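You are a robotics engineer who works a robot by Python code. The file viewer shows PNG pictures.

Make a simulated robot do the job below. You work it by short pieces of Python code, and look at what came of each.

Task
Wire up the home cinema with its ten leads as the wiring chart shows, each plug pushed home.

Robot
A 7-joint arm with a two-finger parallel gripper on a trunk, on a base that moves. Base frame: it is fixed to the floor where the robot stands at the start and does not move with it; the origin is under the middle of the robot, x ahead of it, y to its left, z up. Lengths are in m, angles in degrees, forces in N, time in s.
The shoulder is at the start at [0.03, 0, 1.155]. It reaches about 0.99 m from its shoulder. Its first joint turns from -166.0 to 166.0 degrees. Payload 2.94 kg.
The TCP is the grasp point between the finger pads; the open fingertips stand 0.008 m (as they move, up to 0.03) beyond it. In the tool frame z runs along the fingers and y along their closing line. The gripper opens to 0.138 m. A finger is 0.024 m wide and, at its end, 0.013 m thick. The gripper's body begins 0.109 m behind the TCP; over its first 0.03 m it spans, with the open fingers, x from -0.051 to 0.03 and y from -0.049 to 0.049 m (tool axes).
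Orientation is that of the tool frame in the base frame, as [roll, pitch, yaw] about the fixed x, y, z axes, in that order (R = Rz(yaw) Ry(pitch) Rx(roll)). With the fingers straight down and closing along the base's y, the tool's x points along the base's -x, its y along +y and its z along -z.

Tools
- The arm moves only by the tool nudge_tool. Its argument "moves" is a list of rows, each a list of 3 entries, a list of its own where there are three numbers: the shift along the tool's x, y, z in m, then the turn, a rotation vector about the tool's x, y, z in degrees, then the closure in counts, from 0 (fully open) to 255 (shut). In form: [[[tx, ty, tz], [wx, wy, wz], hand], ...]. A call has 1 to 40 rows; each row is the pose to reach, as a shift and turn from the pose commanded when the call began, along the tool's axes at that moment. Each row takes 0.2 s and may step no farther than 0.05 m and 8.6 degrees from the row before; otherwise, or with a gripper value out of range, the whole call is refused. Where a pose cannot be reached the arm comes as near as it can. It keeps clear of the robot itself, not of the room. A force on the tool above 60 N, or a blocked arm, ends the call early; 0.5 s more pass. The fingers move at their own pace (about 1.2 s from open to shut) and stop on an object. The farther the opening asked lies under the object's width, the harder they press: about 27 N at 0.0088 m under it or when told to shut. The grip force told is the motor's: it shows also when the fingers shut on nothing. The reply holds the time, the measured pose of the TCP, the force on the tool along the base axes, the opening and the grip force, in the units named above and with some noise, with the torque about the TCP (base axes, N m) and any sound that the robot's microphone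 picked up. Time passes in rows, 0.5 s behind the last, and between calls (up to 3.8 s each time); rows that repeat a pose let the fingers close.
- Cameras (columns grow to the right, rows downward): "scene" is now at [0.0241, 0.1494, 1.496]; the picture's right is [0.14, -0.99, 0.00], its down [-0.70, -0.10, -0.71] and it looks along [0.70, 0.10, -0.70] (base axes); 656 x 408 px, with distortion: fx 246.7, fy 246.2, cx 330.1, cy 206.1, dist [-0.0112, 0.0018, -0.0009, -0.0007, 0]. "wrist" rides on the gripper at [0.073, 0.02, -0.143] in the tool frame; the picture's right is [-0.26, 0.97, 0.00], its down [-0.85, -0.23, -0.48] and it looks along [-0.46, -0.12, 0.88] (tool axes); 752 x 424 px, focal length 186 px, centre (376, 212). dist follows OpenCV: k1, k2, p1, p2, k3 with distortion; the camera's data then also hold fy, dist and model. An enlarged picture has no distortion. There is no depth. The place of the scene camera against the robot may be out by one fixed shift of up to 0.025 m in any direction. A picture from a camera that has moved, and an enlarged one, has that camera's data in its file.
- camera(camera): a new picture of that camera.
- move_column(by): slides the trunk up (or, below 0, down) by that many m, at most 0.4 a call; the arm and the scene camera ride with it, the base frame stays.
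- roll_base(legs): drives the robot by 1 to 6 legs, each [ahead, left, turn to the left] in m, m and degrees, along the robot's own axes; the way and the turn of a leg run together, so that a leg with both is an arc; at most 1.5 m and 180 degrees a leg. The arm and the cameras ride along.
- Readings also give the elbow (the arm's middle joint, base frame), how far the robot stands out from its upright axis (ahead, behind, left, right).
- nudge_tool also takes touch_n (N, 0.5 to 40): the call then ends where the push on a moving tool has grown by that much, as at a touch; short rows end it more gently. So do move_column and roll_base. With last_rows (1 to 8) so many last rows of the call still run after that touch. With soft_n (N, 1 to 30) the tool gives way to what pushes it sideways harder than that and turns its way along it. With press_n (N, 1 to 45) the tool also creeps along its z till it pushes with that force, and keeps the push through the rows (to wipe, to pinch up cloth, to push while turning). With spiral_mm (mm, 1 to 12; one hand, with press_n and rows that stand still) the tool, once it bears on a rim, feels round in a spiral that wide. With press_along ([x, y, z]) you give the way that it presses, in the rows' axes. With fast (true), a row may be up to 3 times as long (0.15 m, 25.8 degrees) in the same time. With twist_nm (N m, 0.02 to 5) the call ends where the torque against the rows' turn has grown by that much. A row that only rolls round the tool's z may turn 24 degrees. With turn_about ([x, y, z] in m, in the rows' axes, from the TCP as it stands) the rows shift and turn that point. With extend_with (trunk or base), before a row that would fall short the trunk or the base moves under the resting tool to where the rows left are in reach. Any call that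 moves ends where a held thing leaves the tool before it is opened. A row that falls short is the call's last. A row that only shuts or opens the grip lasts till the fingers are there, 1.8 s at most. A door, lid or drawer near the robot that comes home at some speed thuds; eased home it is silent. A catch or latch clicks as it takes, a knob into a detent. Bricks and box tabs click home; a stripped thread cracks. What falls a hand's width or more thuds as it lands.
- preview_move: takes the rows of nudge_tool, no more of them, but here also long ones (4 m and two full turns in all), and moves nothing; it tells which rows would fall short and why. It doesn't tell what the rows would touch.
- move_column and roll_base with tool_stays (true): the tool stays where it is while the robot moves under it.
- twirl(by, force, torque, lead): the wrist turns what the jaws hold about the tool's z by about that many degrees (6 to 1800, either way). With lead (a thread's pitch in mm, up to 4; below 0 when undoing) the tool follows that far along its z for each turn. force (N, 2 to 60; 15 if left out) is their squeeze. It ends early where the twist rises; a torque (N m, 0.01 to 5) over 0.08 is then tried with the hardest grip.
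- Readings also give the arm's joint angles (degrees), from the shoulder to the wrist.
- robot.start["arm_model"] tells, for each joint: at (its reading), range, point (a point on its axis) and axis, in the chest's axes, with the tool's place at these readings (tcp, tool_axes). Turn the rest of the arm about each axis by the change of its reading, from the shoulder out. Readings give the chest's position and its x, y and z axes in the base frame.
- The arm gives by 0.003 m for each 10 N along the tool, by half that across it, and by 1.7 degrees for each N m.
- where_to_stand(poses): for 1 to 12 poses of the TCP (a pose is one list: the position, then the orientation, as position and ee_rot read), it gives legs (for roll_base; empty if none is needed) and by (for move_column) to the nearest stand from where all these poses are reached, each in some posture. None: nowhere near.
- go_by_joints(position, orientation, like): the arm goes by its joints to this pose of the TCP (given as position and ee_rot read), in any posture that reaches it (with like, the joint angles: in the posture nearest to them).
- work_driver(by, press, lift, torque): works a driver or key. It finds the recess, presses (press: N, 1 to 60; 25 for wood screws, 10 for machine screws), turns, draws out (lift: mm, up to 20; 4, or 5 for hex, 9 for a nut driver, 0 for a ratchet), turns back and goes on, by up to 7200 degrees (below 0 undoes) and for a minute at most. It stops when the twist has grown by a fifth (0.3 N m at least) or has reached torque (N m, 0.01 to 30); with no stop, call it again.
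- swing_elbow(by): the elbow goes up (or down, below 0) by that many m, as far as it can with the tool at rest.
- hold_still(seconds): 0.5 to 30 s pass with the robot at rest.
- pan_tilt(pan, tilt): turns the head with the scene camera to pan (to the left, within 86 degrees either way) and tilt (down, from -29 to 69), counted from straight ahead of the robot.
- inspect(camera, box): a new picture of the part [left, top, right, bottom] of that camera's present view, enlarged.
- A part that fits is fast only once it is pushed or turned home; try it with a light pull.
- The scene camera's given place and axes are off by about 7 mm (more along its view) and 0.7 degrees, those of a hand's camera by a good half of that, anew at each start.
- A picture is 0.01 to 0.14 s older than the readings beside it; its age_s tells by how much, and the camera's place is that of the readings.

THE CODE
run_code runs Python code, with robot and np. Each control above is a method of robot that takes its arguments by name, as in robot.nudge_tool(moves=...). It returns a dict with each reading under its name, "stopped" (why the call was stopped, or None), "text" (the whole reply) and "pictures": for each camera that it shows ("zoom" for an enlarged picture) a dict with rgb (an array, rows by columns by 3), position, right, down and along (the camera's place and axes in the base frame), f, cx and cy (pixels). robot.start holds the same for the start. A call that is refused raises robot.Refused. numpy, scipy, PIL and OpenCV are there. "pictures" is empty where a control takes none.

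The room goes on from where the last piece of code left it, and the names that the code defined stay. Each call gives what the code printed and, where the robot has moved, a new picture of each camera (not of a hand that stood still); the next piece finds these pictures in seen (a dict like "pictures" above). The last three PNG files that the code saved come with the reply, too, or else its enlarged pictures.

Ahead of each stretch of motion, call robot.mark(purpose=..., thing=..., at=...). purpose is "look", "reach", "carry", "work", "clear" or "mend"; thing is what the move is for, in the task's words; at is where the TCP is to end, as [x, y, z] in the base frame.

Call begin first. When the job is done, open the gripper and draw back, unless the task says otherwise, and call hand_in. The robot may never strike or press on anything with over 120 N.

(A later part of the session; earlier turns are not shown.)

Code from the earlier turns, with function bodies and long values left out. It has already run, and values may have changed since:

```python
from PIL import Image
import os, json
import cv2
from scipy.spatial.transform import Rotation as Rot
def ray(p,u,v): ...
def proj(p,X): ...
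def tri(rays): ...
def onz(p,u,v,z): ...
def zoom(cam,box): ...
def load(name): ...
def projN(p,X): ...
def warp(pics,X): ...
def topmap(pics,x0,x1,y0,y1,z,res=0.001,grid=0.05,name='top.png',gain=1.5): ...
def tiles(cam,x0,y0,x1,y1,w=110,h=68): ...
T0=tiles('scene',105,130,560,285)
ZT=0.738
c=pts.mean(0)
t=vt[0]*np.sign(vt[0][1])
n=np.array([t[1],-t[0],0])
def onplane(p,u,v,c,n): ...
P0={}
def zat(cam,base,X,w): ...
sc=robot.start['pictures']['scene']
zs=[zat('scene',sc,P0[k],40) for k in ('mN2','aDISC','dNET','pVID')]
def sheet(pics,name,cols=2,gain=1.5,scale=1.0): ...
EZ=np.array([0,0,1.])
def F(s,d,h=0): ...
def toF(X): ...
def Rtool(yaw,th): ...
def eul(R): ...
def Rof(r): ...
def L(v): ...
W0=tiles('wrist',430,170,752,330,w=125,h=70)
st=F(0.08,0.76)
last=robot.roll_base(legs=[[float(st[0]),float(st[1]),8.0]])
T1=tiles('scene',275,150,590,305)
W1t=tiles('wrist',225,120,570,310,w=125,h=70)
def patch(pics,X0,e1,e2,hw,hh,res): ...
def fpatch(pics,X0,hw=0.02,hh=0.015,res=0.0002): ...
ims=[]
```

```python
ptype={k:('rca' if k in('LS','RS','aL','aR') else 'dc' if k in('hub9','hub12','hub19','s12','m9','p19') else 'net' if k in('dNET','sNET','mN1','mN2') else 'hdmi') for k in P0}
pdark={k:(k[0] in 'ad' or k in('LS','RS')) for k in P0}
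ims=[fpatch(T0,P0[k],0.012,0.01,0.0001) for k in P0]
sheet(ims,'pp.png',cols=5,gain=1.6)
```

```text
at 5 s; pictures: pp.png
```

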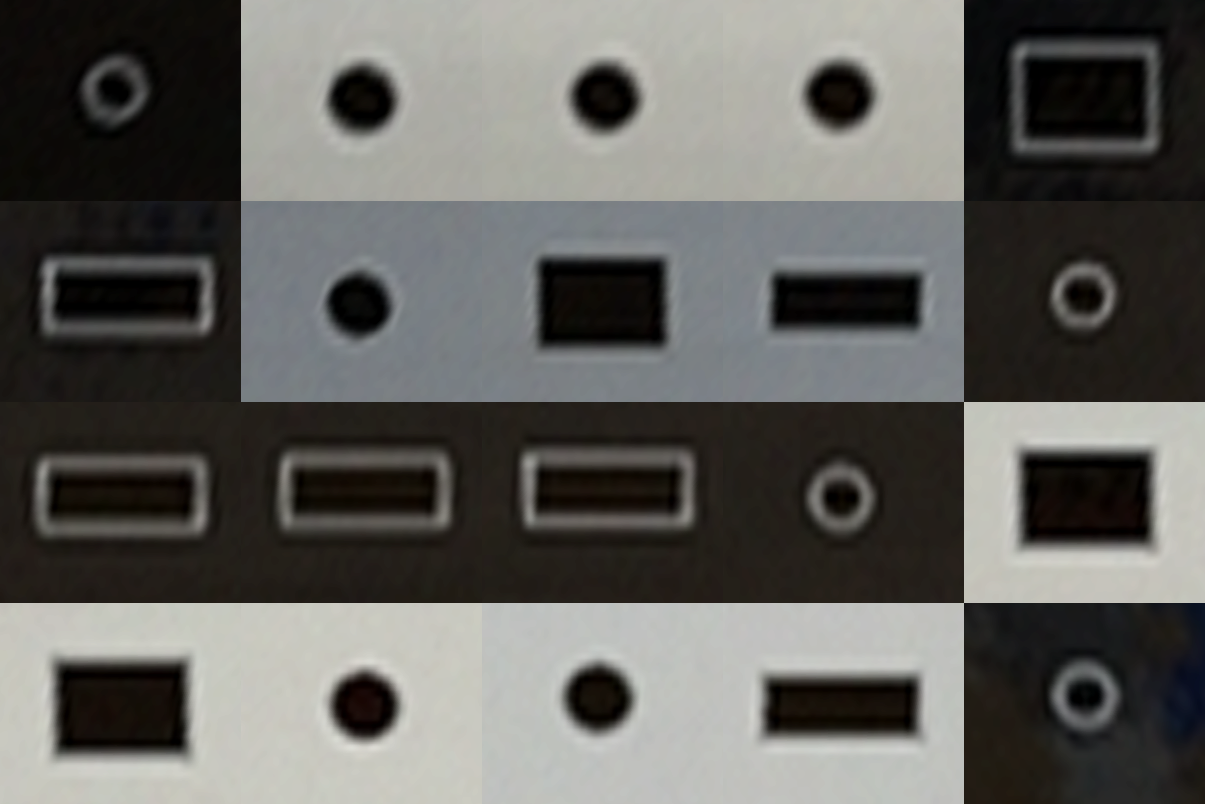

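```python
def templ(k,res=0.0001):
    ty=ptype[k];sz={'dc':(0.0033,0.0033),'rca':(0.0022,0.0022),'net':(0.0065,0.00465),'hdmi':(0.0075,0.00285)}[ty]
    m=0.0028
    nx=int(round((sz[0]+m)/res));ny=int(round((sz[1]+m)/res))
    x,y=np.meshgrid(np.arange(-nx,nx+1)*res,np.arange(-ny,ny+1)*res)
    sd=np.hypot(x,y)-sz[0] if ty in('dc','rca') else np.maximum(abs(x)-sz[0],abs(y)-sz[1])
    im=np.where(sd<0,0.0,np.where(sd<0.001,1.0,0.15)) if pdark[k] else np.where(sd<0,0.,1.)
    return cv2.GaussianBlur(im.astype(np.float32),(0,0),3)
def gray(im): return im.astype(np.float32).mean(2)
def match(im,tp):
    r=cv2.matchTemplate(im,tp,cv2.TM_CCOEFF_NORMED);_,mx,_,loc=cv2.minMaxLoc(r)
    return mx,loc[0]+(tp.shape[1]-1)/2-(im.shape[1]-1)/2,loc[1]+(tp.shape[0]-1)/2-(im.shape[0]-1)/2
def findport(V,k,X0,rng=0.004):
    im=gray(fpatch(V,X0,0.0105+rng,0.0075+rng,0.0001))
    mx,du,dv=match(im,templ(k))
    return mx,X0-t*du*0.0001-EZ*dv*0.0001
for k in P0: P0[k]=findport(T0,k,P0[k])[1]
REF={k:gray(fpatch(T0,P0[k]+EZ*0.008,0.018,0.016,0.0004)) for k in P0}
def coarse(V,k,X0,rng=0.024):
    im=gray(fpatch(V,X0+EZ*0.008,0.018+rng,0.016+rng,0.0004))
    mx,du,dv=match(im,REF[k]);return mx,X0-t*du*0.0004-EZ*dv*0.0004
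def camR(p): 
    M=np.stack([p['right'],p['down'],p['along']],1);u_,_,v_=np.linalg.svd(M);return u_@v_
def nxy(p,X):
    d=np.array(X)-p['position'];return np.array([d@p['right'],d@p['down']])/(d@p['along'])
VIEWS={}
def addview(name,cam,stand,V,keys=None,guess=None,rng=0.024,verbose=True):
    obs={}
    for k in (keys or P0):
        X0=guess[k] if guess else P0[k]
        m1,X1=coarse(V,k,X0,rng)
        m2,X2=findport(V,k,X1)
        ok=m1>0.6 and m2>0.72
        if ok: obs[k]=nxy(V[0],X2)
        if verbose: print(name,k,'%.2f %.2f'%(m1,m2),np.round((toF(X2)-toF(P0[k]))*1000,1),ok)
    VIEWS[name]=dict(cam=cam,stand=stand,pos=np.array(V[0]['position']),R=camR(V[0]),obs=obs)
addview('T0','scene',0,T0,verbose=False);addview('T1','scene',1,T1);addview('W0','wrist',0,W0);addview('W1','wrist',1,W1t)
print(T1[0]['position'],T1[-1]['position'],W1t[0]['position'],W1t[-1]['position'],W0[0]['position'])
```

```text
T1 LS 0.98 0.92 [ 0.4  0.  11.6] True
T1 hub9 0.97 0.99 [ 1.3  0.  11.8] True
T1 hub12 0.96 0.99 [ 1.4  0.  11.8] True
T1 hub19 0.97 0.99 [ 1.6 -0.  11.9] True
T1 dNET 0.96 0.88 [ 1.7 -0.  11.5] True
T1 dVID 0.97 0.90 [ 1.9 -0.  11.7] True
T1 s12 0.97 0.98 [ 2. -0. 11.] True
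T1 sNET 0.97 0.98 [ 2.2 -0.  11.1] True
T1 sVID 0.97 0.99 [ 2.4 -0.  11.2] True
T1 aL 0.96 0.93 [ 1.9 -0.  11.8] True
T1 aDISC 0.88 0.90 [ 2.3 -0.  11.9] True
T1 aSTR 0.96 0.91 [ 2.3 -0.  11.6] True
T1 aOUT 0.97 0.91 [ 2.7 -0.  12.4] True
T1 aR 0.37 0.16 [-30.9  -0.   -9.2] False
T1 mN1 0.97 0.99 [ 2.5 -0.  11.4] True
T1 mN2 0.34 0.61 [ 2.4 -0.  11.3] False
T1 m9 0.98 0.99 [ 2.9 -0.  11.4] True
T1 p19 0.96 0.99 [ 3.2 -0.  11.3] True
T1 pVID 0.99 0.99 [ 3.3 -0.  11.3] True
T1 RS 0.96 0.94 [ 3.  -0.  12.7] True
W0 LS 0.00 0.00 [33.5  0.  30.5] False
W0 hub9 0.97 0.98 [-15.4   0.   14.5] True
W0 hub12 0.97 0.98 [-13.5  -0.   13.6] True
W0 hub19 0.98 0.98 [-11.9   0.   12.7] True
W0 dNET 0.96 0.81 [-14.1  -0.   13.8] True
W0 dVID 0.95 0.88 [-12.    0.   12.8] True
W0 s12 0.18 0.28 [ -3.8  -0.  -18.5] False
W0 sNET 0.40 0.91 [-14.   -0.   13.3] False
W0 sVID 0.95 0.99 [-12.3   0.   12.9] True
W0 aL 0.96 0.92 [-10.3  -0.   11.5] True
W0 aDISC 0.97 0.92 [-9.   0.  10.5] True
W0 aSTR 0.26 0.08 [-4.6  0.  15.5] False
W0 aOUT 0.25 0.11 [-20.6  -0.   -2.7] False
W0 aR 0.96 0.95 [-9.   0.   6.4] True
W0 mN1 0.97 0.99 [-10.2  -0.   11.9] True
W0 mN2 0.97 0.99 [-9.3  0.  11.1] True
W0 m9 0.98 0.99 [-8.6  0.  10.4] True
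W0 p19 0.97 0.99 [-8.4  0.   9.6] True
W0 pVID 0.44 0.23 [-13.    0.    6.8] False
W0 RS 0.97 0.96 [-10.7  -0.    4.5] True
W1 LS 0.29 0.24 [-21.5   0.  -14. ] False
W1 hub9 0.99 0.99 [-10.8  -0.   17.4] True
W1 hub12 0.97 0.99 [-11.1  -0.   16.3] True
W1 hub19 0.97 0.99 [-11.7  -0.   15.1] True
W1 dNET 0.96 0.91 [-10.7  -0.   17.1] True
W1 dVID 0.97 0.93 [-11.3  -0.   15.9] True
W1 s12 0.28 0.54 [-11.2  -0.   17.2] False
W1 sNET 0.97 0.99 [-10.3  -0.   17.3] True
W1 sVID 0.96 0.99 [-10.7  -0.   16.5] True
W1 aL 0.96 0.95 [-13.    0.   13.7] True
W1 aDISC 0.93 0.89 [-14.9  -0.   12.2] True
W1 aSTR 0.90 0.89 [-17.7  -0.   10.5] True
W1 aOUT 0.85 0.84 [-21.3  -0.    8.9] True
W1 aR 0.63 0.91 [-27.2   0.    6.8] True
W1 mN1 0.96 0.99 [-12.5   0.   14.8] True
W1 mN2 0.95 0.98 [-13.9  -0.   13.9] True
W1 m9 0.97 0.99 [-15.7   0.   13. ] True
W1 p19 0.93 0.99 [-19.1   0.   12.1] True
W1 pVID 0.88 0.97 [-22.5   0.   11.1] True
W1 RS 0.38 0.21 [11.2  0.  -9.6] False
[0.0301 0.6372 1.496 ] [0.0301 0.6372 1.496 ] [0.3844 0.5079 1.2508] [0.3844 0.5079 1.2508] [ 0.3576 -0.0271  1.2491]
at 5 s; pictures: none, as the robot has not moved
```

```python
from scipy.optimize import least_squares
KEYS=list(P0)
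dev={k:('LS' if k=='LS' else 'RS' if k=='RS' else k[0]) for k in KEYS};DEV=sorted(set(dev.values()))
# model frame: x inward (=-d), y along the fronts (=s), z as in the base frame
M0={k:np.array([0,toF(P0[k])[0],P0[k][2]]) for k in KEYS}
S0=np.array([c[0],c[1],np.arctan2(n[1],n[0])])
def Rz(a): return np.array([[np.cos(a),-np.sin(a),0],[np.sin(a),np.cos(a),0],[0,0,1]])
CAL={}
def solve(verbose=True):
    vs=[k for k in VIEWS if VIEWS[k]['obs']];stands=sorted(set(VIEWS[v]['stand'] for v in vs))
    def unpack(x):
        i=0;o={}
        o['wrist']=x[0:6];o['scene']=x[6:12];i=12
        o['st']={s:x[i+3*j:i+3*j+3] for j,s in enumerate(stands)};i+=3*len(stands)
        o['s']={k:x[i+j] for j,k in enumerate(KEYS)};i+=len(KEYS)
        o['dv']={d:x[i+3*j:i+3*j+3] for j,d in enumerate(DEV)};i+=3*len(DEV)
        o['v']={v:x[i+6*j:i+6*j+6] for j,v in enumerate(vs)}
        o['M']={k:np.array([o['dv'][dev[k]][0],M0[k][1]+o['s'][k],np.mean([M0[q][2] for q in KEYS if dev[q]==dev[k]])+o['dv'][dev[k]][1]]) for k in KEYS}
        return o
    N=12+3*len(stands)+len(KEYS)+3*len(DEV)+6*len(vs)
    def res(x,det=False):
        o=unpack(x);r=[];D={}
        r+=list(o['wrist']/np.r_[[0.004]*3,[0.008]*3]);r+=list(o['scene']/np.r_[[0.015]*3,[0.014]*3])
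        for s in stands: r+=list(o['st'][s]/np.array([0.05,0.05,0.05]))
        for k in KEYS: r.append(o['s'][k]/(0.0001 if k=='aL' else 0.02))
        for d in DEV: r+=[o['dv'][d][0]/(0.0001 if d=='a' else 0.0015),o['dv'][d][1]/0.03,o['dv'][d][2]]
        for v in vs:
            V=VIEWS[v];e=o[V['cam']];q=o['v'][v]
            r+=list(q/np.r_[[0.0005]*3,[0.0012]*3])
            R=V['R']@Rot.from_rotvec(e[3:]+q[3:]).as_matrix();p=V['pos']+V['R']@e[:3]+q[:3]
            S=S0+o['st'][V['stand']];ks=list(V['obs'])
            X=np.array([o['M'][k] for k in ks])@Rz(S[2]).T+np.array([S[0],S[1],0])
            Y=(X-p)@R;ob=np.array([V['obs'][k] for k in ks])
            err=(Y[:,:2]/Y[:,2:]-ob)*Y[:,2:]/np.sqrt(1+(ob**2).sum(1))[:,None]
            r+=list((err/0.00015).ravel());D[v]=dict(zip(ks,np.round(np.linalg.norm(err,axis=1)*1000,2)))
        return D if det else np.array(r)
    so=least_squares(res,np.zeros(N),x_scale=0.001,loss='soft_l1',f_scale=2.5)
    o=unpack(so.x);sd=unpack(np.sqrt(np.diag(np.linalg.inv(so.jac.T@so.jac))))
    CAL.update(o);CAL['S']={s:S0+o['st'][s] for s in stands}
    if verbose:
        print('cost',so.cost,'n',len(so.fun))
        for k in('wrist','scene'): print(k,np.round(o[k][:3]*1000,1),np.round(np.degrees(o[k][3:]),2),'+-',np.round(sd[k][:3]*1000,1),np.round(np.degrees(sd[k][3:]),2))
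        for s in stands: print('stand',s,CAL['S'][s][:2],np.round(np.degrees(CAL['S'][s][2]),2),'+-',np.round(sd['st'][s][:2]*1000,1))
        print({d:(round(o['dv'][d][0]*1000,1),round(float(o['M'][[k for k in KEYS if dev[k]==d][0]][2]),4)) for d in DEV},'z sd',sd['dv']['a'][1])
        D=res(so.x,True)
        for v in vs[-6:]: print(v,'max err',max(D[v].values()),np.round(o['v'][v][:3]*1000,1),np.round(np.degrees(o['v'][v][3:]),2))
solve()
def fix(p,cam):
    e=CAL[cam];R0=camR(p);R=R0@Rot.from_rotvec(e[3:]).as_matrix();q=dict(p)
    q['position']=np.array(p['position'])+R0@e[:3];q['right'],q['down'],q['along']=R.T;return q
```

```text
cost 11.862685120417428 n 224
wrist [ 0.4 -0.5  3.3] [0.1  0.7  0.01] +- [3.9 3.8 4. ] [0.27 0.21 0.36]
scene [ -1.2   4.  -19.8] [0.46 0.24 0.92] +- [5.4 4.6 7.7] [0.28 0.3  0.29]
stand 0 [0.8214 0.5087] 6.7 +- [ 9.3 10.3]
stand 1 [0.8194 0.5059] 6.75 +- [8.1 5.1]
{'LS': (np.float64(-0.8), 0.7941), 'RS': (np.float64(-0.6), 0.7936), 'a': (np.float64(0.0), 0.7931), 'd': (np.float64(0.0), 0.8354), 'h': (np.float64(-0.2), 0.7813), 'm': (np.float64(0.3), 0.8683), 'p': (np.float64(0.4), 0.8883), 's': (np.float64(0.3), 0.8956)} z sd 0.0074163184925555735
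T0 max err 0.16 [ 0.1 -0.1  0.1] [0.01 0.   0.01]
T1 max err 0.22 [-0.1  0.  -0.1] [-0.01 -0.   -0.  ]
W0 max err 0.08 [-0.1  0.1  0.2] [-0.01  0.02 -0.  ]
W1 max err 0.07 [ 0.1 -0.  -0.2] [ 0.01 -0.    0.  ]
at 5 s; pictures: none, as the robot has not moved
```

```python
STAND=1
def setframe():
    global c,t,n,P0,YAW
    S=CAL['S'][STAND];c=np.array([S[0],S[1],ZT]);n=np.array([np.cos(S[2]),np.sin(S[2]),0]);t=np.array([-n[1],n[0],0]);YAW=float(np.degrees(S[2]))
    P0={k:Rz(S[2])@CAL['M'][k]+np.array([S[0],S[1],0]) for k in KEYS}
setframe()
fT0=[fix(p,'scene') for p in T0];fT1=[fix(p,'scene') for p in T1];fW1=[fix(p,'wrist') for p in W1t];fW0=[fix(p,'wrist') for p in W0]
def tpatch(pics,s,d,z,hw,hh,res): 
    X=F(s,d);X[2]=z;return patch(pics,X,-t,-n,hw,hh,res)
for (s,d) in [(-0.28,0.32),(-0.1,0.25),(-0.135,0.15),(0.34,0.29)]:
    best=[]
    for z in np.arange(0.745,0.78,0.001):
        a=tpatch(fT0,s,d,z,0.05,0.04,0.0005).astype(np.float32);b=tpatch(fW1,s,d,z,0.05,0.04,0.0005).astype(np.float32)
        fa=(a[...,0]-a[...,2])/(a.sum(2)+1);fb=(b[...,0]-b[...,2])/(b.sum(2)+1)
        best.append((np.corrcoef(fa.ravel(),fb.ravel())[0,1],z))
    print(s,d,max(best))
def tmap(pics,s0,s1,d0,d1,z,res=0.001,grid=0.05,name='top.png',gain=1.5):
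    im=tpatch(pics,(s0+s1)/2,(d0+d1)/2,z,(s1-s0)/2,(d1-d0)/2,res);im=np.clip(im*float(gain),0,255).astype(np.uint8)
    if grid:
        for d in np.arange(np.ceil(d0/grid)*grid,d1,grid):
            r=int(round((d-d0)/res));cv2.putText(im,'%.2f'%d,(2,r+4),0,0.35,(255,255,255),1)
            for s in np.arange(np.ceil(s0/grid)*grid,s1,grid): cv2.drawMarker(im,(int(round((s1-s)/res)),r),(255,255,255),0,4,1)
        for s in np.arange(np.ceil(s0/grid)*grid,s1,grid): cv2.putText(im,'%.2f'%s,(int(round((s1-s)/res))-14,12),0,0.35,(255,255,255),1)
    if name: Image.fromarray(im).save(name)
    return im
a=tmap(fT1,-0.55,0.55,-0.02,0.42,0.762,name=None);b=tmap(fW1,-0.55,0.55,-0.02,0.42,0.762,name=None)
sheet([a,b],'top.png',cols=1,gain=1)
Fa=zoom('wrist',[440,160,560,250]);Fb=zoom('wrist',[220,200,340,290])
sheet([Fa,Fb],'fing.png',cols=1)
```

```text
-0.28 0.32 (np.float64(0.8147567496588609), np.float64(0.762))
-0.1 0.25 (np.float64(0.7719300131156983), np.float64(0.763))
-0.135 0.15 (np.float64(0.8967680598511946), np.float64(0.763))
0.34 0.29 (np.float64(0.9175919036020214), np.float64(0.762))
at 5 s; pictures: top.png, fing.png
```

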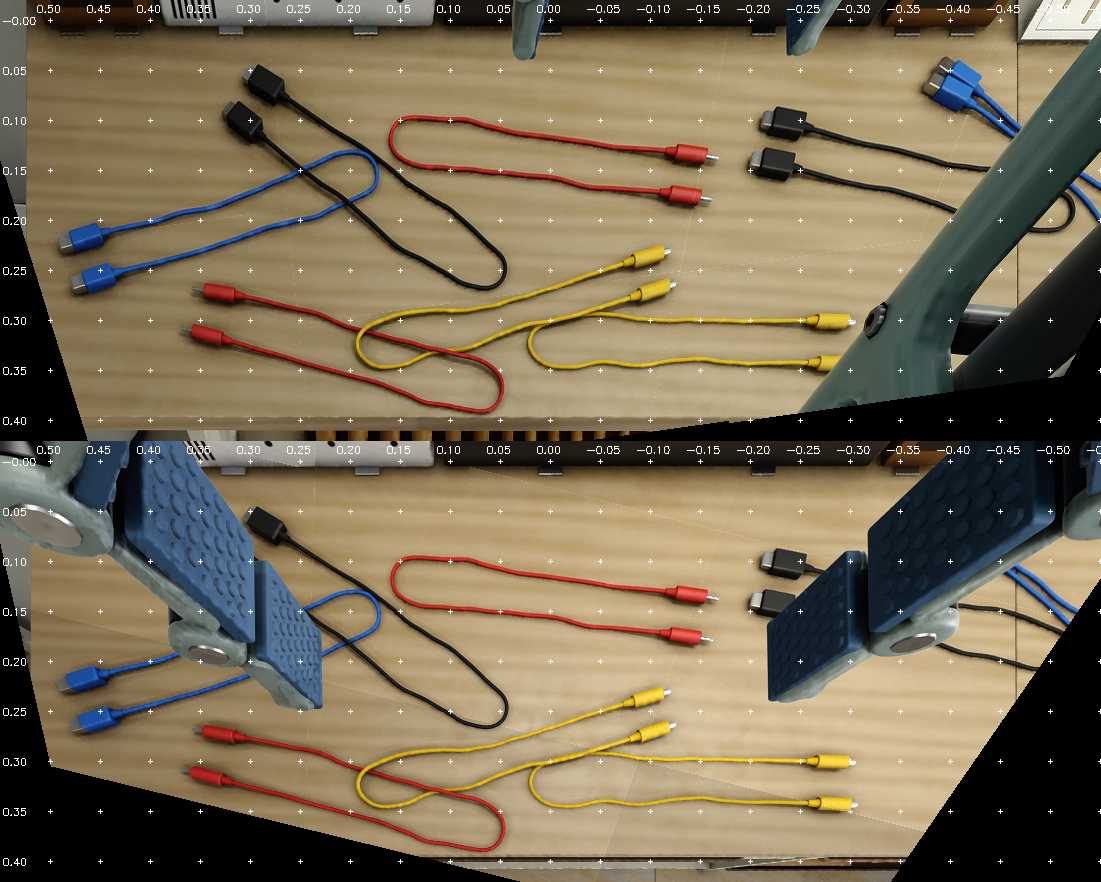

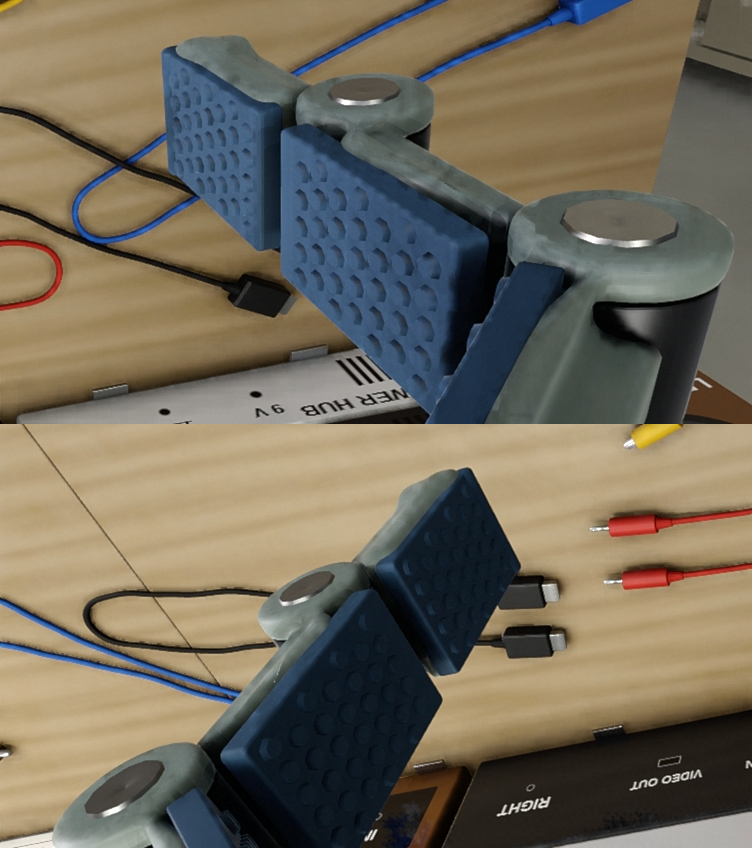

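```python
ZT=0.755;setframe()
def totool(r,X): return Rof(r).T@(np.array(X)-np.array(r['position']))
Rl=Rof(last);pl=np.array(last['position'])
print('cam in tool',totool(last,Fa['position']),Rl.T@camR(Fa))
for nm,p,uv,y in [('a',Fa,(163,47),0.069),('a',Fa,(168,172),0.069),('a2',Fa,(266,106),0.069),('a2',Fa,(262,250),0.069),('a3',Fa,(283,128),0.069),('a3',Fa,(283,278),0.069),('a4',Fa,(458,238),0.069),('b',Fb,(468,44),-0.069),('b',Fb,(521,142),-0.069),('b2',Fb,(388,146),-0.069),('b2',Fb,(455,251),-0.069)]:
    for q in (p,fix(p,'wrist')):
        X=onplane(q,*uv,pl+Rl[:,1]*y,Rl[:,1]);print(nm,totool(last,X),end=' ')
    print()
AM=robot.start['arm_model']
def fk(q):
    T=np.eye(4);pts=[]
    for i in range(7):
        a=np.array(AM['axis'][i]);a=a/np.linalg.norm(a);p=np.array(AM['point'][i])
        pts.append((T@np.r_[p,1])[:3])
        R=Rot.from_rotvec(a*np.radians(q[i]-AM['at'][i])).as_matrix();M=np.eye(4);M[:3,:3]=R;M[:3,3]=p-R@p;T=T@M
    return (T@np.r_[AM['tcp'],1])[:3],T[:3,:3]@np.array(AM['tool_axes']).T,pts
TH=35
R=Rtool(YAW-90,TH);p=F(-0.28,0.342,0.03)
print(eul(R),robot.where_to_stand(poses=[L(p)+eul(R)])['text'])
```

```text
cam in tool [ 0.0725  0.0191 -0.1432] [[-0.2609 -0.8495 -0.4585]
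 [ 0.9654 -0.2301 -0.1229]
 [-0.0011 -0.4747  0.8801]]
a [0.017  0.069  0.0023] a [ 0.018   0.069  -0.0008] 
a [-0.0076  0.069   0.0042] a [-0.0054  0.069   0.0006] 
a2 [ 0.0194  0.069  -0.0341] a2 [ 0.02    0.069  -0.0349] 
a2 [-0.0039  0.069  -0.0322] a2 [-0.0023  0.069  -0.0335] 
a3 [ 0.018   0.069  -0.0385] a3 [ 0.0186  0.069  -0.0391] 
a3 [-0.005   0.069  -0.0384] a3 [-0.0035  0.069  -0.0393] 
a4 [ 0.0196  0.069  -0.0714] a4 [ 0.0199  0.069  -0.0705] 
b [ 0.0148 -0.069   0.0079] b [ 0.0115 -0.069   0.0156] 
b [-0.0093 -0.069   0.0084] b [-0.0133 -0.069   0.0164] 
b2 [ 0.0148 -0.069  -0.0273] b2 [ 0.0119 -0.069  -0.021 ] 
b2 [-0.008  -0.069  -0.0267] b2 [-0.0116 -0.069  -0.0202] 
[180.0, 34.999999999999986, 96.7525149993996] legs: []
by: 0.0
at 5 s; pictures: scene, wrist
```

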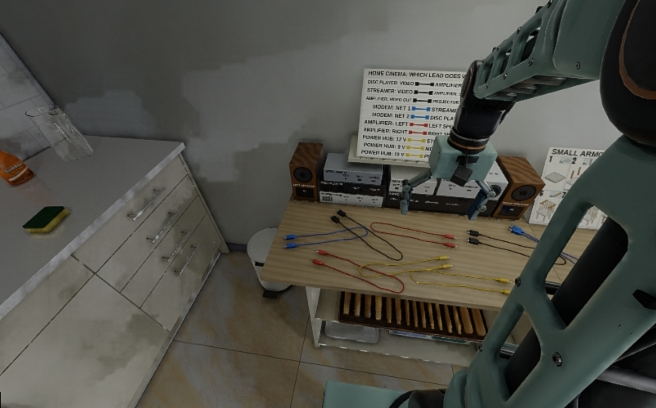

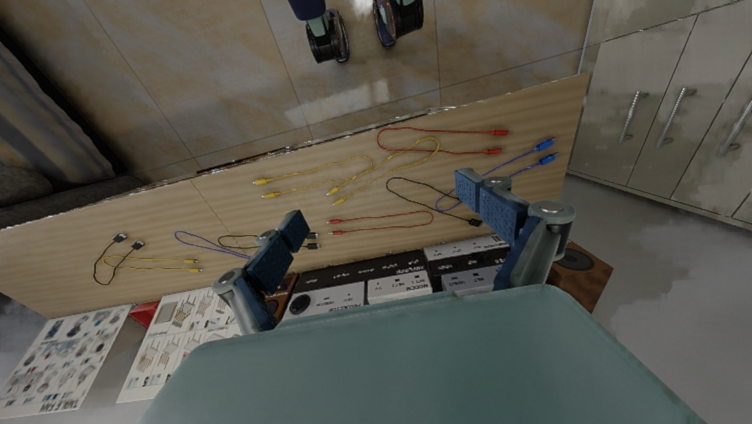

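```python
from scipy.special import comb
def yt(R):
    y=R[:,1];yaw=np.degrees(np.arctan2(-y[0],y[1]))
    u=np.array([np.cos(np.radians(yaw)),np.sin(np.radians(yaw)),0]);return yaw,np.degrees(np.arctan2(R[:,2]@u,-R[2,2]))
HAND=0
def cur(): return np.array(last['position']),Rof(last)
def mkrows(ctrl,hand,vmax=0.042,wmax=7.0,p0R0=None,hand_at=0.0):
    # ctrl: control points (x,y,z,yaw,tilt) of a Bezier from the present pose; a list of such lists chains curves
    p0,R0=p0R0 or cur();y0,t0=yt(R0)
    Rres=Rot.from_matrix(Rtool(y0,t0).T@R0).as_rotvec()
    segs=ctrl if isinstance(ctrl[0],list) else [ctrl]
    st=np.r_[p0,y0,t0];Q=[]
    for sg in segs:
        C=np.array([st]+[np.array(v,float) for v in sg]);k=len(C)-1;u=np.linspace(0,1,300)[:,None]
        Q.append(sum(comb(k,i)*u**i*(1-u)**(k-i)*C[i] for i in range(k+1)));st=C[-1]
    Q=np.vstack(Q);dq=np.diff(Q,axis=0)
    cost=np.r_[0,np.cumsum(np.maximum(np.linalg.norm(dq[:,:3],axis=1)/vmax,np.hypot(dq[:,3],dq[:,4])/wmax)+1e-9)]
    tot=cost[-1];N=int(np.ceil(tot))+(3 if tot>3 else 1)
    w=np.ones(N)
    if N>4: w[0]=0.35;w[1]=0.75;w[-1]=0.25;w[-2]=0.6;w[-3]=0.9
    fr=np.cumsum(w)/w.sum();rows=[];poses=[]
    for f in fr:
        q=np.array([np.interp(f*tot,cost,Q[:,j]) for j in range(5)])
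        R=Rtool(q[3],q[4])@Rot.from_rotvec(Rres*(1-f)).as_matrix()
        rows.append([L(R0.T@(q[:3]-p0)),L(Rot.from_matrix(R0.T@R).as_rotvec(degrees=True)),int(hand if f>=hand_at else HAND)]);poses.append(q)
    return rows
def brief(r):
    p=np.array(r['position']);R=Rof(r);y,th=yt(R)
    print('t',r['clock'],'stop',r['stopped'],'sdh',toF(p),'yaw %.1f tilt %.1f roll %.1f'%(y-YAW,th,np.degrees(np.arcsin(R[2,1]))),'F',r['force'],'T',r['torque'],'open',r['opening'],'grip',r['grip_force'],'q',r['joint angles'])
    std=('clock','position','ee_rot','force:','torque','opening','grip_force','joint angles','elbow','trunk travel','robot x','stands out','chest','head pan')
    for l in r['text'].split('\n'):
        if not l.startswith(std): print('  >',l)
def nudge(rows,**kw):
    global last,HAND
    last=robot.nudge_tool(moves=rows,**kw);HAND=rows[-1][2];brief(last);return last
def P5(X,yaw,th=None): return np.r_[X,YAW+yaw,TH if th is None else th]
def tcp_for(G,yaw,th=None,g=(0.0065,0,0.0245)):
    return np.array(G)-Rtool(YAW+yaw,TH if th is None else th)@np.array(g)
G=F(-0.276,0.342,0.007)
hov=tcp_for(G,-90)+EZ*0.05
rows=mkrows([P5(hov+EZ*0.12,-80,30),P5(hov,-90)],192)
print(len(rows));print(robot.preview_move(moves=rows)['text'])
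robot.mark(purpose='reach',thing='yellow lead',at=L(tcp_for(G,-90)))
nudge(rows)
```

```text
18
every row is in reach
t 8.8 stop None sdh [-0.2677  0.3412  0.08  ] yaw -90.0 tilt 34.7 roll 0.1 F [-0.3, -0.3, 0.4] T [0.01, 0.01, 0.01] open 0.0341 grip 0.1 q [-10.3, 60.7, -44.8, 109.1, 20.3, 11.7, 58.6]
  > joints allow a turn about the tool's z of: [150.0, -310.0]
at 9 s; pictures: scene, wrist
```

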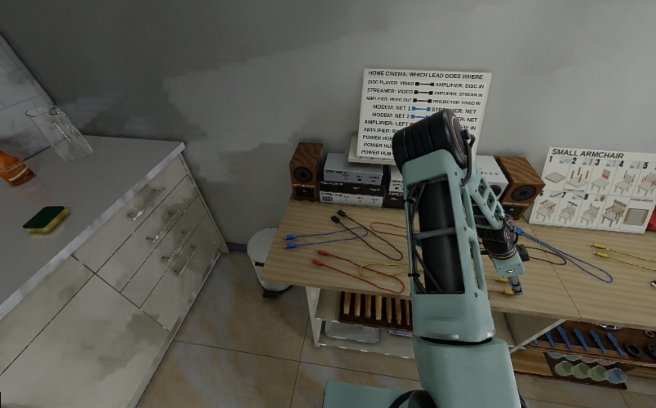

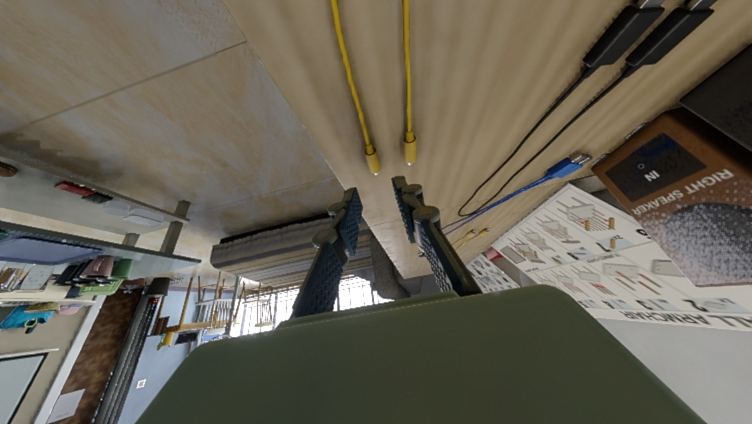

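```python
def wz(X,w=110,cam='wrist',base=None):
    base=base or seen[cam]
    u,v=proj(fix(base,cam),X);H,Wd=base['rgb'].shape[:2];h=w*H/Wd
    u=np.clip(u,w/2,Wd-w/2);v=np.clip(v,h/2,H-h/2)
    return zoom(cam,[u-w/2,v-h/2,u+w/2,v+h/2])
def virt(pics,X,half=0.04,size=400,up=EZ,aspect=1.0):
    # upright virtual view aimed at X; half = half width at X's distance
    o=np.array(pics[0]['position']);a=X-o;D=np.linalg.norm(a);a/=D;r=np.cross(a,up);r/=np.linalg.norm(r);dn=np.cross(a,r)
    res=2*half/size;im=patch(pics,X,r,dn,half,half*aspect,res)
    return dict(rgb=im,position=o,right=r,down=dn,along=a,f=D/res,cx=(im.shape[1]-1)/2,cy=(im.shape[0]-1)/2)
def wtiles(X,span=150):
    u,v=proj(fix(seen['wrist'],'wrist'),X)
    return tiles('wrist',max(u-span/2,0),max(v-span/2,0),min(u+span/2,752),min(v+span/2,424),w=125,h=70)
pl,Rl=cur()
H1=wtiles(pl,200);fH1=[fix(p,'wrist') for p in H1]
v=virt(fH1,pl+Rl[:,2]*0.02-EZ*0.01,0.07,800)
Image.fromarray(np.clip(v['rgb']*1.5,0,255).astype(np.uint8)).save('v.png')
zz=[wz(P0['RS']),wz(P0['aR'])]
addview('H1','wrist',1,zz,keys=['RS','aR'])
sheet([tmap(V,-0.33,-0.22,0.28,0.37,0.762,res=0.00025,grid=0.01,name=None) for V in (fH1,fW1)],'top.png',gain=1)
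```

```text
H1 RS 0.92 0.89 [-0.7  0.   3.2] True
H1 aR 0.00 0.00 [33.5  0.  30.5] False
at 9 s; pictures: v.png, top.png
```

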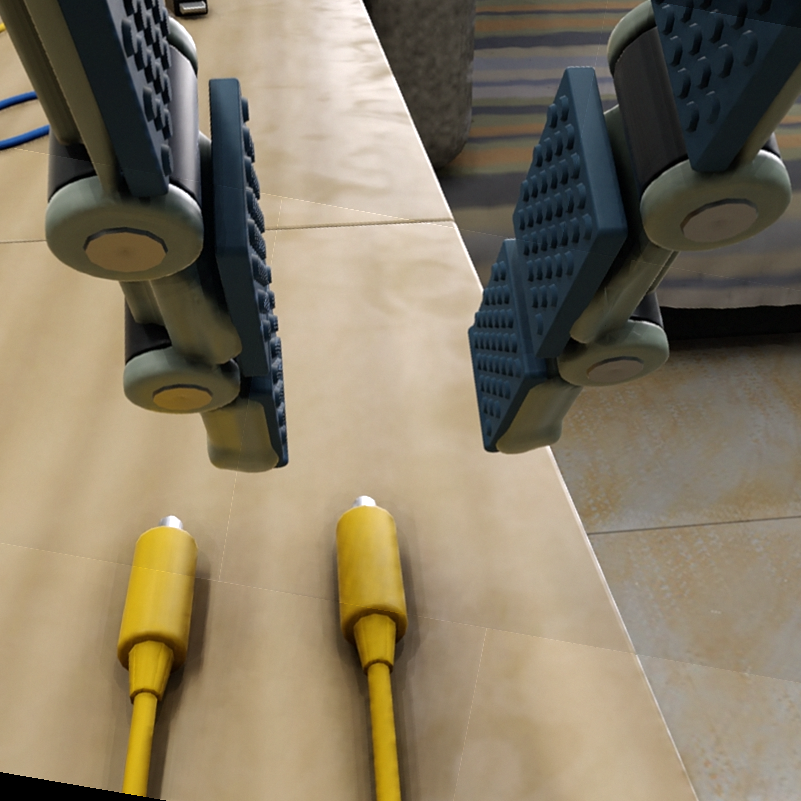

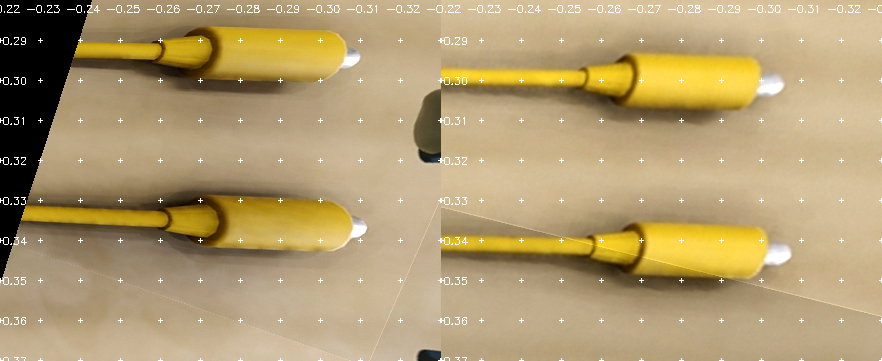

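```python
import glob
for f in sorted(glob.glob('pics/*wrist.json')): j=json.load(open(f));print(f,j['position'],j['along'],j['age_s'])
r=robot.camera(camera='wrist');print(r.keys());print(r['text']);print(r['pictures']['wrist']['position'],H1[0]['position'])
print('cam in tool',totool(last,H1[0]['position']),Rl.T@camR(H1[0]))
va=virt(H1,pl+Rl[:,2]*0.025+Rl[:,0]*0.003,0.03,600)
Fa2=zoom('wrist',[385,165,435,225]);
sheet([va],'v.png',cols=1)
sheet([tmap(V,-0.33,-0.05,0.10,0.37,0.762,res=0.0005,grid=0.02,name=None) for V in (fT0,fT1,fW1,fW0)],'top.png',gain=1)
```

```text
pics/000_wrist.json [0.3576, -0.0271, 1.2491] [0.4584, -0.1248, -0.8799] 0.023
pics/001_wrist.json [0.3576, -0.0271, 1.2491] [0.4584, -0.1248, -0.8799] 0.023
pics/048_wrist.json [0.3844, 0.5079, 1.2508] [0.4712, -0.0611, -0.8799] 0.023
pics/073_wrist.json [0.3844, 0.5079, 1.2508] [0.4712, -0.0611, -0.8799] 0.023
pics/076_wrist.json [0.5141, 0.3439, 0.9107] [-0.0204, -0.8866, -0.4621] 0.045
dict_keys(['stopped', 'text', 'taken', 'pictures'])
taken
[0.5141 0.3439 0.9107] [0.5141 0.3439 0.9107]
cam in tool [ 0.0742  0.019  -0.1434] [[-0.2617 -0.8491 -0.4589]
 [ 0.9651 -0.2298 -0.1252]
 [ 0.0008 -0.4757  0.8796]]
at 9 s; pictures: v.png, top.png
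```

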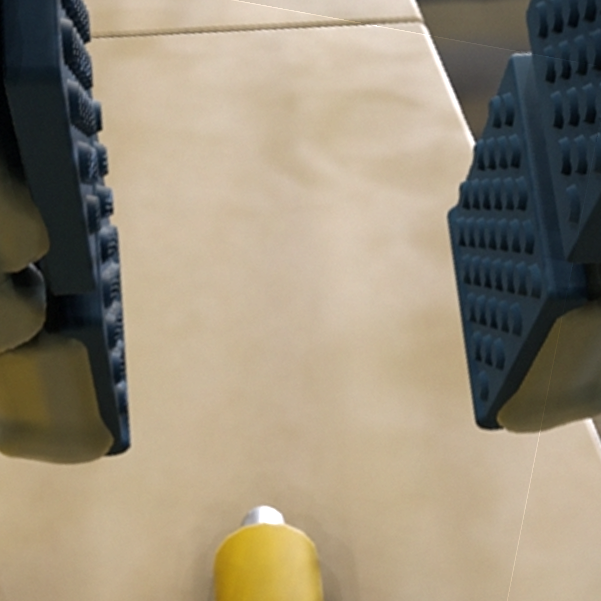

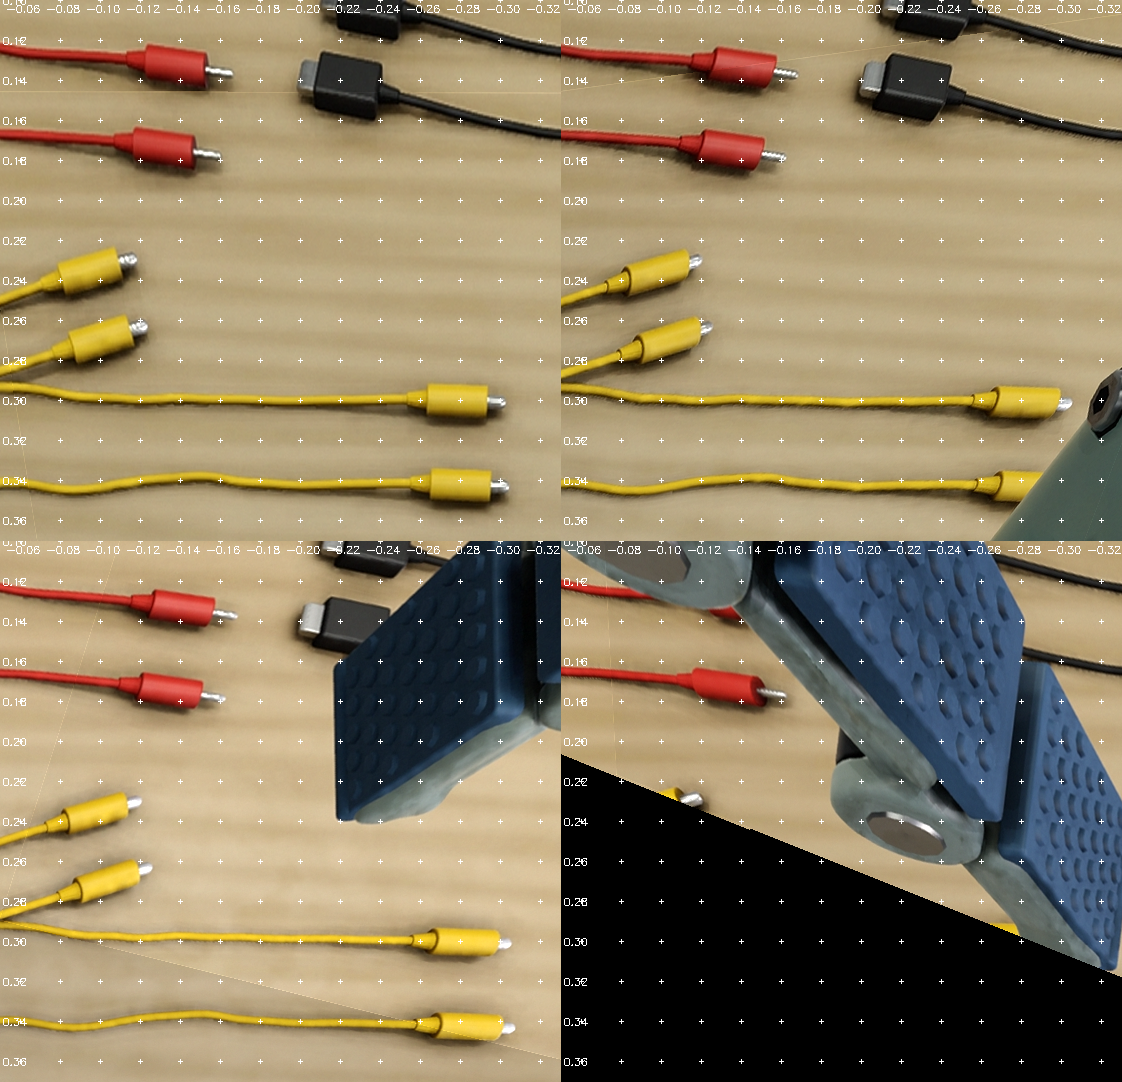

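```python
RM_=camR(dict(right=np.array([-0.2626,0.9649,0.]),down=np.array([-0.8491,-0.231,-0.4751]),along=np.array([-0.4584,-0.1248,0.8799])))
PM_=np.array([0.073,0.0198,-0.1428])
def pxy(p,u,v): return np.array([(u-p['cx'])/p['f'],(v-p['cy'])/p['f']])
def vobs(v,base,u,w):
    o,d=ray(v,u,w);return nxy(base,o+d)
FREE={}
def addfree(view,V,name,X):
    VIEWS[view].setdefault('free',{})[name]=nxy(V[0],X)
    if name not in FREE: q=toF(X);FREE[name]=np.array([-q[1],q[0],X[2]])
def mp(u,v,s1,d0,res): X=F(s1-u*res,d0+v*res);X[2]=0.762;return X
for vn,V,pts in [('T0',fT0,dict(y2b=(412,483),y2a=(408,398),rm1=(232,73),rm2=(221,156))),('T1',fT1,dict(y2b=(415,485),y2a=(411,400),rm1=(236,75),rm2=(225,157))),('W1',fW1,dict(y2b=(415,482),y2a=(411,398),rm1=(237,74),rm2=(225,158)))]:
    for k,uv in pts.items(): addfree(vn,V,k,mp(*uv,-0.05,0.10,0.0005))
for k,uv in dict(y2b=(160,218),y2a=(156,51)).items(): addfree('H1',fH1,k,mp(*uv,-0.22,0.28,0.00025))
# finger corners: (obs, sign x, sign y, opening, z index)
FING=[(pxy(Fa,163,47),1,1,0.138,0),(pxy(Fa,168,172),-1,1,0.138,0),(pxy(Fb,468,44),1,-1,0.138,0),(pxy(Fb,521,142),-1,-1,0.138,0),
      (vobs(va,H1[0],130,450),1,1,0.0341,1),(vobs(va,H1[0],477,428),1,-1,0.0341,1),(vobs(va,H1[0],447,213),-1,-1,0.0341,1)]
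def solve(verbose=True,last_n=6):
    vs=[k for k in VIEWS if VIEWS[k]['obs'] or VIEWS[k].get('free')];stands=sorted(set(VIEWS[v]['stand'] for v in vs));fk_=list(FREE)
    hm={d:np.mean([M0[q][2] for q in KEYS if dev[q]==d]) for d in DEV}
    def unpack(x):
        o={}
        o['wrist']=x[0:6];o['scene']=x[6:12];o['fg']=x[12:16];i=16
        o['st']={s:x[i+3*j:i+3*j+3] for j,s in enumerate(stands)};i+=3*len(stands)
        o['s']={k:x[i+j] for j,k in enumerate(KEYS)};i+=len(KEYS)
        o['dv']={d:x[i+2*j:i+2*j+2] for j,d in enumerate(DEV)};i+=2*len(DEV)
        o['fr']={k:x[i+3*j:i+3*j+3] for j,k in enumerate(fk_)};i+=3*len(fk_)
        o['v']={v:x[i+6*j:i+6*j+6] for j,v in enumerate(vs)}
        o['M']={k:np.array([o['dv'][dev[k]][0],M0[k][1]+o['s'][k],hm[dev[k]]+o['dv'][dev[k]][1]]) for k in KEYS}
        return o
    N=16+3*len(stands)+len(KEYS)+2*len(DEV)+3*len(fk_)+6*len(vs)
    def perr(X,p,R,ob):
        Y=(X-p)@R;return (Y[:,:2]/Y[:,2:]-ob)*Y[:,2:]/np.sqrt(1+(ob**2).sum(1))[:,None]
    def res(x,det=False):
        o=unpack(x);r=[];D={}
        r+=list(o['wrist']/np.r_[[0.004]*3,[0.008]*3]);r+=list(o['scene']/np.r_[[0.015]*3,[0.014]*3])
        fg=o['fg'];r+=list(fg/np.array([0.0005,0.001,0.001,0.01]))
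        X=np.array([[sx*(0.0115+fg[0]),sy*(w/2+fg[1]),(0.0075+fg[2]) if zi==0 else 0.028+fg[3]] for _,sx,sy,w,zi in FING])
        e=o['wrist'];err=perr(X,PM_+RM_@e[:3],RM_@Rot.from_rotvec(e[3:]).as_matrix(),np.array([f[0] for f in FING]));r+=list((err/0.0004).ravel());D['fing']=np.round(err*1000,2)
        for s in stands: r+=list(o['st'][s]/0.05)
        for s in stands[1:]: r+=list((o['st'][s]-o['st'][stands[0]])/np.array([0.003,0.003,0.003]))
        for k in KEYS: r.append(o['s'][k]/(0.0001 if k=='aL' else 0.02))
        for d in DEV: r+=[o['dv'][d][0]/(0.0001 if d=='a' else 0.0007),o['dv'][d][1]/0.03]
        for k in fk_: r+=list(o['fr'][k]/0.05)
        for v in vs:
            V=VIEWS[v];e=o[V['cam']];q=o['v'][v]
            r+=list(q/np.r_[[0.0003]*3,[0.0007]*3])
            R=V['R']@Rot.from_rotvec(e[3:]+q[3:]).as_matrix();p=V['pos']+V['R']@e[:3]+q[:3]
            S=S0+o['st'][V['stand']];D[v]={};Rs=Rz(S[2]).T;ps=np.array([S[0],S[1],0])
            for ob,pt,sg in ((V['obs'],lambda k:o['M'][k],0.00015),(V.get('free',{}),lambda k:FREE[k]+o['fr'][k],0.0005)):
                ks=list(ob)
                if not ks: continue
                err=perr(np.array([pt(k) for k in ks])@Rs+ps,p,R,np.array([ob[k] for k in ks]))
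                r+=list((err/sg).ravel());D[v].update(zip(ks,np.round(np.linalg.norm(err,axis=1)*1000,2)))
        return D if det else np.array(r)
    so=least_squares(res,np.zeros(N),x_scale=0.001,loss='soft_l1',f_scale=2.5)
    o=unpack(so.x);sd=unpack(np.sqrt(np.diag(np.linalg.inv(so.jac.T@so.jac))))
    CAL.update(o);CAL['S']={s:S0+o['st'][s] for s in stands};setframe()
    if verbose:
        print('cost %.1f'%so.cost,'n',len(so.fun),'fing',np.round(o['fg']*1000,1),np.round(sd['fg']*1000,1))
        for k in('wrist','scene'): print(k,np.round(o[k][:3]*1000,1),np.round(np.degrees(o[k][3:]),2),'+-',np.round(sd[k][:3]*1000,1),np.round(np.degrees(sd[k][3:]),2))
        for s in stands: print('stand',s,CAL['S'][s][:2],np.round(np.degrees(CAL['S'][s][2]),2),'+-',np.round(sd['st'][s][:2]*1000,1))
        print({d:(float(round(o['dv'][d][0]*1000,1)),round(float(hm[d]+o['dv'][d][1]),4)) for d in DEV},'z sd %.4f'%sd['dv']['a'][1])
        D=res(so.x,True);CAL['D']=D
        for v in vs[-last_n:]: print(v,'max err',max(D[v].values()),np.round(o['v'][v][:3]*1000,1),np.round(np.degrees(o['v'][v][3:]),2))
solve();print(CAL['D']['fing']);print({k:FREE[k]+CAL['fr'][k] for k in FREE})
```

```text
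cost 17.8 n 285 fing [0.4 0.1 0.2 0.9] [0.2 0.2 0.9 1.3]
wrist [-2.9  3.4  2.3] [ 0.02  0.77 -0.06] +- [0.2 0.6 0.7] [0.13 0.06 0.12]
scene [  5.1   1.6 -18. ] [0.54 0.18 0.85] +- [1.2 1.8 1.4] [0.14 0.1  0.09]
stand 0 [0.8195 0.501 ] 6.79 +- [2.  1.7]
stand 1 [0.8193 0.5025] 6.83 +- [1.2 0.9]
{'LS': (-0.5, 0.8008), 'RS': (-0.6, 0.8005), 'a': (0.0, 0.8), 'd': (-0.0, 0.8419), 'h': (-0.1, 0.7882), 'm': (0.2, 0.8746), 'p': (0.2, 0.8945), 's': (0.2, 0.9017)} z sd 0.0012
T0 max err 0.25 [ 0.1 -0.   0. ] [0.01 0.   0.01]
T1 max err 0.36 [-0.1  0.  -0. ] [-0.01 -0.   -0.  ]
W0 max err 0.09 [-0.1  0.   0.1] [-0.    0.02 -0.  ]
W1 max err 0.33 [ 0.1 -0.  -0.1] [ 0.01 -0.01  0.01]
H1 max err 0.2 [ 0.  0. -0.] [ 0.  0. -0.]
[[-0.27  0.31]
 [ 0.17 -0.34]
 [ 0.15 -0.02]
 [-0.09  0.25]
 [-0.04 -0.15]
 [ 0.    0.05]
 [-0.03  0.07]]
{'y2b': array([-0.3382, -0.2567,  0.7655]), 'y2a': array([-0.2965, -0.2544,  0.7664]), 'rm1': array([-0.1357, -0.1669,  0.7677]), 'rm2': array([-0.1769, -0.1613,  0.7676])}
at 9 s; pictures: none, as the robot has not moved
```

```python
from scipy.optimize import minimize
ZT=0.760;setframe()
fT0=[fix(p,'scene') for p in T0];fT1=[fix(p,'scene') for p in T1];fW1=[fix(p,'wrist') for p in W1t];fH1=[fix(p,'wrist') for p in H1]
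# plug frame: origin at the middle of the body's front, x along the plug, z up
DIM={'dc':dict(L=0.030,w=0.013,h=0.013,rnd=True,tl=0.009,tw=0.0055,th=0.0055,rl=0.012),
     'rca':dict(L=0.030,w=0.014,h=0.014,rnd=True,tl=0.0135,tw=0.0035,th=0.0035,rl=0.010),
     'hdmi':dict(L=0.030,w=0.021,h=0.011,rnd=False,tl=0.009,tw=0.014,th=0.0046,rl=0.011),
     'net':dict(L=0.030,w=0.016,h=0.014,rnd=False,tl=0.012,tw=0.0117,th=0.0082,rl=0.011)}
def ring(x,w,h,rnd,r=0.0012):
    if rnd:
        a=np.linspace(0,2*np.pi,24,endpoint=False);return np.c_[np.full(24,x),w/2*np.cos(a),h/2*np.sin(a)]
    P=[]
    for sy,sz,a0 in((1,1,0),(-1,1,90),(-1,-1,180),(1,-1,270)):
        for a in np.radians(a0+np.array([0,45,90])): P.append([x,sy*(w/2-r)+r*np.cos(a),sz*(h/2-r)+r*np.sin(a)])
    return np.array(P)
def parts(D):
    b=0.0008
    body=np.vstack([ring(0,D['w']-2*b,D['h']-2*b,D['rnd']),ring(-b,D['w'],D['h'],D['rnd']),ring(-D['L']+b,D['w'],D['h'],D['rnd']),ring(-D['L'],D['w']-2*b,D['h']-2*b,D['rnd'])])
    rel=np.vstack([ring(-D['L'],0.0078,0.0078,True),ring(-D['L']-D['rl'],0.0055,0.0055,True)])
    cab=np.vstack([ring(-D['L']-D['rl'],0.004,0.004,True),ring(-D['L']-D['rl']-0.015,0.004,0.004,True)])
    tip=np.vstack([ring(0,D['tw'],D['th'],D['rnd'],0.0002),ring(D['tl'],D['tw'],D['th'],D['rnd'],0.0002)])
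    return dict(body=body,rel=rel,cab=cab,tip=tip)
def Rplug(yaw,pitch=0,roll=0): return Rot.from_euler('ZYX',[YAW+yaw,-pitch,roll],degrees=True).as_matrix()
def hull(v,X):
    u,w,_=projN(v,X);return cv2.convexHull(np.round(np.c_[u,w]*16).astype(np.int32))
def overlay(v,ty,O,R,gain=1.5,im=None,col=(0,255,0),D=None):
    if im is None: im=np.clip(v['rgb']*float(gain),0,255).astype(np.uint8)
    D=D or DIM[ty]
    for k,P in parts(D).items():
        if k!='cab': cv2.polylines(im,[hull(v,O+P@R.T)],True,col,1,cv2.LINE_AA,4)
    u,w,_=projN(v,O+ring(-D['L'],D['w'],D['h'],D['rnd'])@R.T);cv2.polylines(im,[np.round(np.c_[u,w]*16).astype(np.int32)],True,(255,0,255),1,cv2.LINE_AA,4)
    return im
def cmask(im,ty):
    a=cv2.GaussianBlur(im.astype(np.float32),(0,0),0.8);r,g,b=a[...,0],a[...,1],a[...,2];s=r+g+b+3
    if ty=='dc': f=np.minimum((0.135-b/s)/0.03,(g/s-0.33)/0.03)
    elif ty=='rca': f=(r/s-0.56)/0.06
    elif ty=='net': f=np.minimum((b/s-0.43)/0.05,(b-25)/10)
    else: f=(0.33-s/np.percentile(s,80))/0.06
    return np.clip(0.5+0.5*f,0,1)
def fitplug(Vs,ty,s,d,yaw,dims=(),show='fit.png',half=0.035,freez=False,roll=0):
    D0=dict(DIM[ty]);hz=D0['h'] if roll==0 else D0['w']
    C=F(s,d,hz/2);vs=[virt(V,C,half,280) for V in Vs];ms=[cmask(v['rgb'],ty) for v in vs]
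    def pose(x):
        D=dict(D0)
        for j,k in enumerate(dims):
            D[k]=D0[k]+x[4+j]*0.001
            if k=='w' and D['rnd']: D['h']=D['w']
        R=Rplug(yaw+x[2]*2,0,roll);return F(s+x[0]*0.001,d+x[1]*0.001,hz/2+(x[3]*0.001 if freez else 0))+R[:,0]*D['L']/2,R,D
    def rend(v,x):
        O,R,D=pose(x);im=np.zeros(v['rgb'].shape[:2],np.uint8)
        for k,P in parts(D).items():
            if k!='tip': cv2.fillConvexPoly(im,hull(v,O+P@R.T),255,cv2.LINE_AA,4)
        return im.astype(np.float32)/255
    def cost(x): return sum(((1-2*m)*rend(v,x)).sum() for v,m in zip(vs,ms))+x[3]**2
    x=np.zeros(4+len(dims))
    for st in(3,1):
        x=minimize(cost,x,method='Nelder-Mead',options=dict(initial_simplex=np.vstack([x,x+st*np.eye(len(x))]),xatol=0.03,fatol=0.5)).x
    O,R,D=pose(x)
    ims=[overlay(v,ty,O,R,D=D) for v in vs]
    if show: sheet(ims,show,cols=len(ims),gain=1,scale=1.5)
    print(ty,'centre',toF(O-R[:,0]*D['L']/2),'yaw %.1f'%(yaw+x[2]*2),{k:round(float(D[k]),4) for k in dims})
    return O,yaw+x[2]*2,ims
a=fitplug([fH1,fW1,fT0],'dc',-0.283,0.339,-91,dims=('L','w'),freez=True,show=None)[2]
a+=fitplug([fT1,fW1,fT0],'rca',-0.138,0.135,-95,dims=('L','w'),freez=True,show=None)[2]
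a+=fitplug([fT1,fW1,fT0],'hdmi',-0.232,0.104,80,dims=('L','w','h'),freez=True,show=None)[2]
a+=fitplug([fT1,fW1,fT0],'net',0.462,0.218,104,dims=('L','w','h'),freez=True,show=None)[2]
sheet(a,'fit.png',cols=3,gain=1,scale=1.3)
```

```text
dc centre [-0.2819  0.3393  0.0042] yaw -92.0 {'L': 0.0283, 'w': 0.0124}
rca centre [-0.1393  0.1307  0.0059] yaw -97.7 {'L': 0.0293, 'w': 0.0122}
hdmi centre [-0.2364  0.0996  0.0046] yaw 77.9 {'L': 0.03, 'w': 0.0194, 'h': 0.0116}
net centre [0.4617 0.2152 0.0073] yaw 105.7 {'L': 0.0289, 'w': 0.0142, 'h': 0.012}
at 9 s; pictures: fit.png
```

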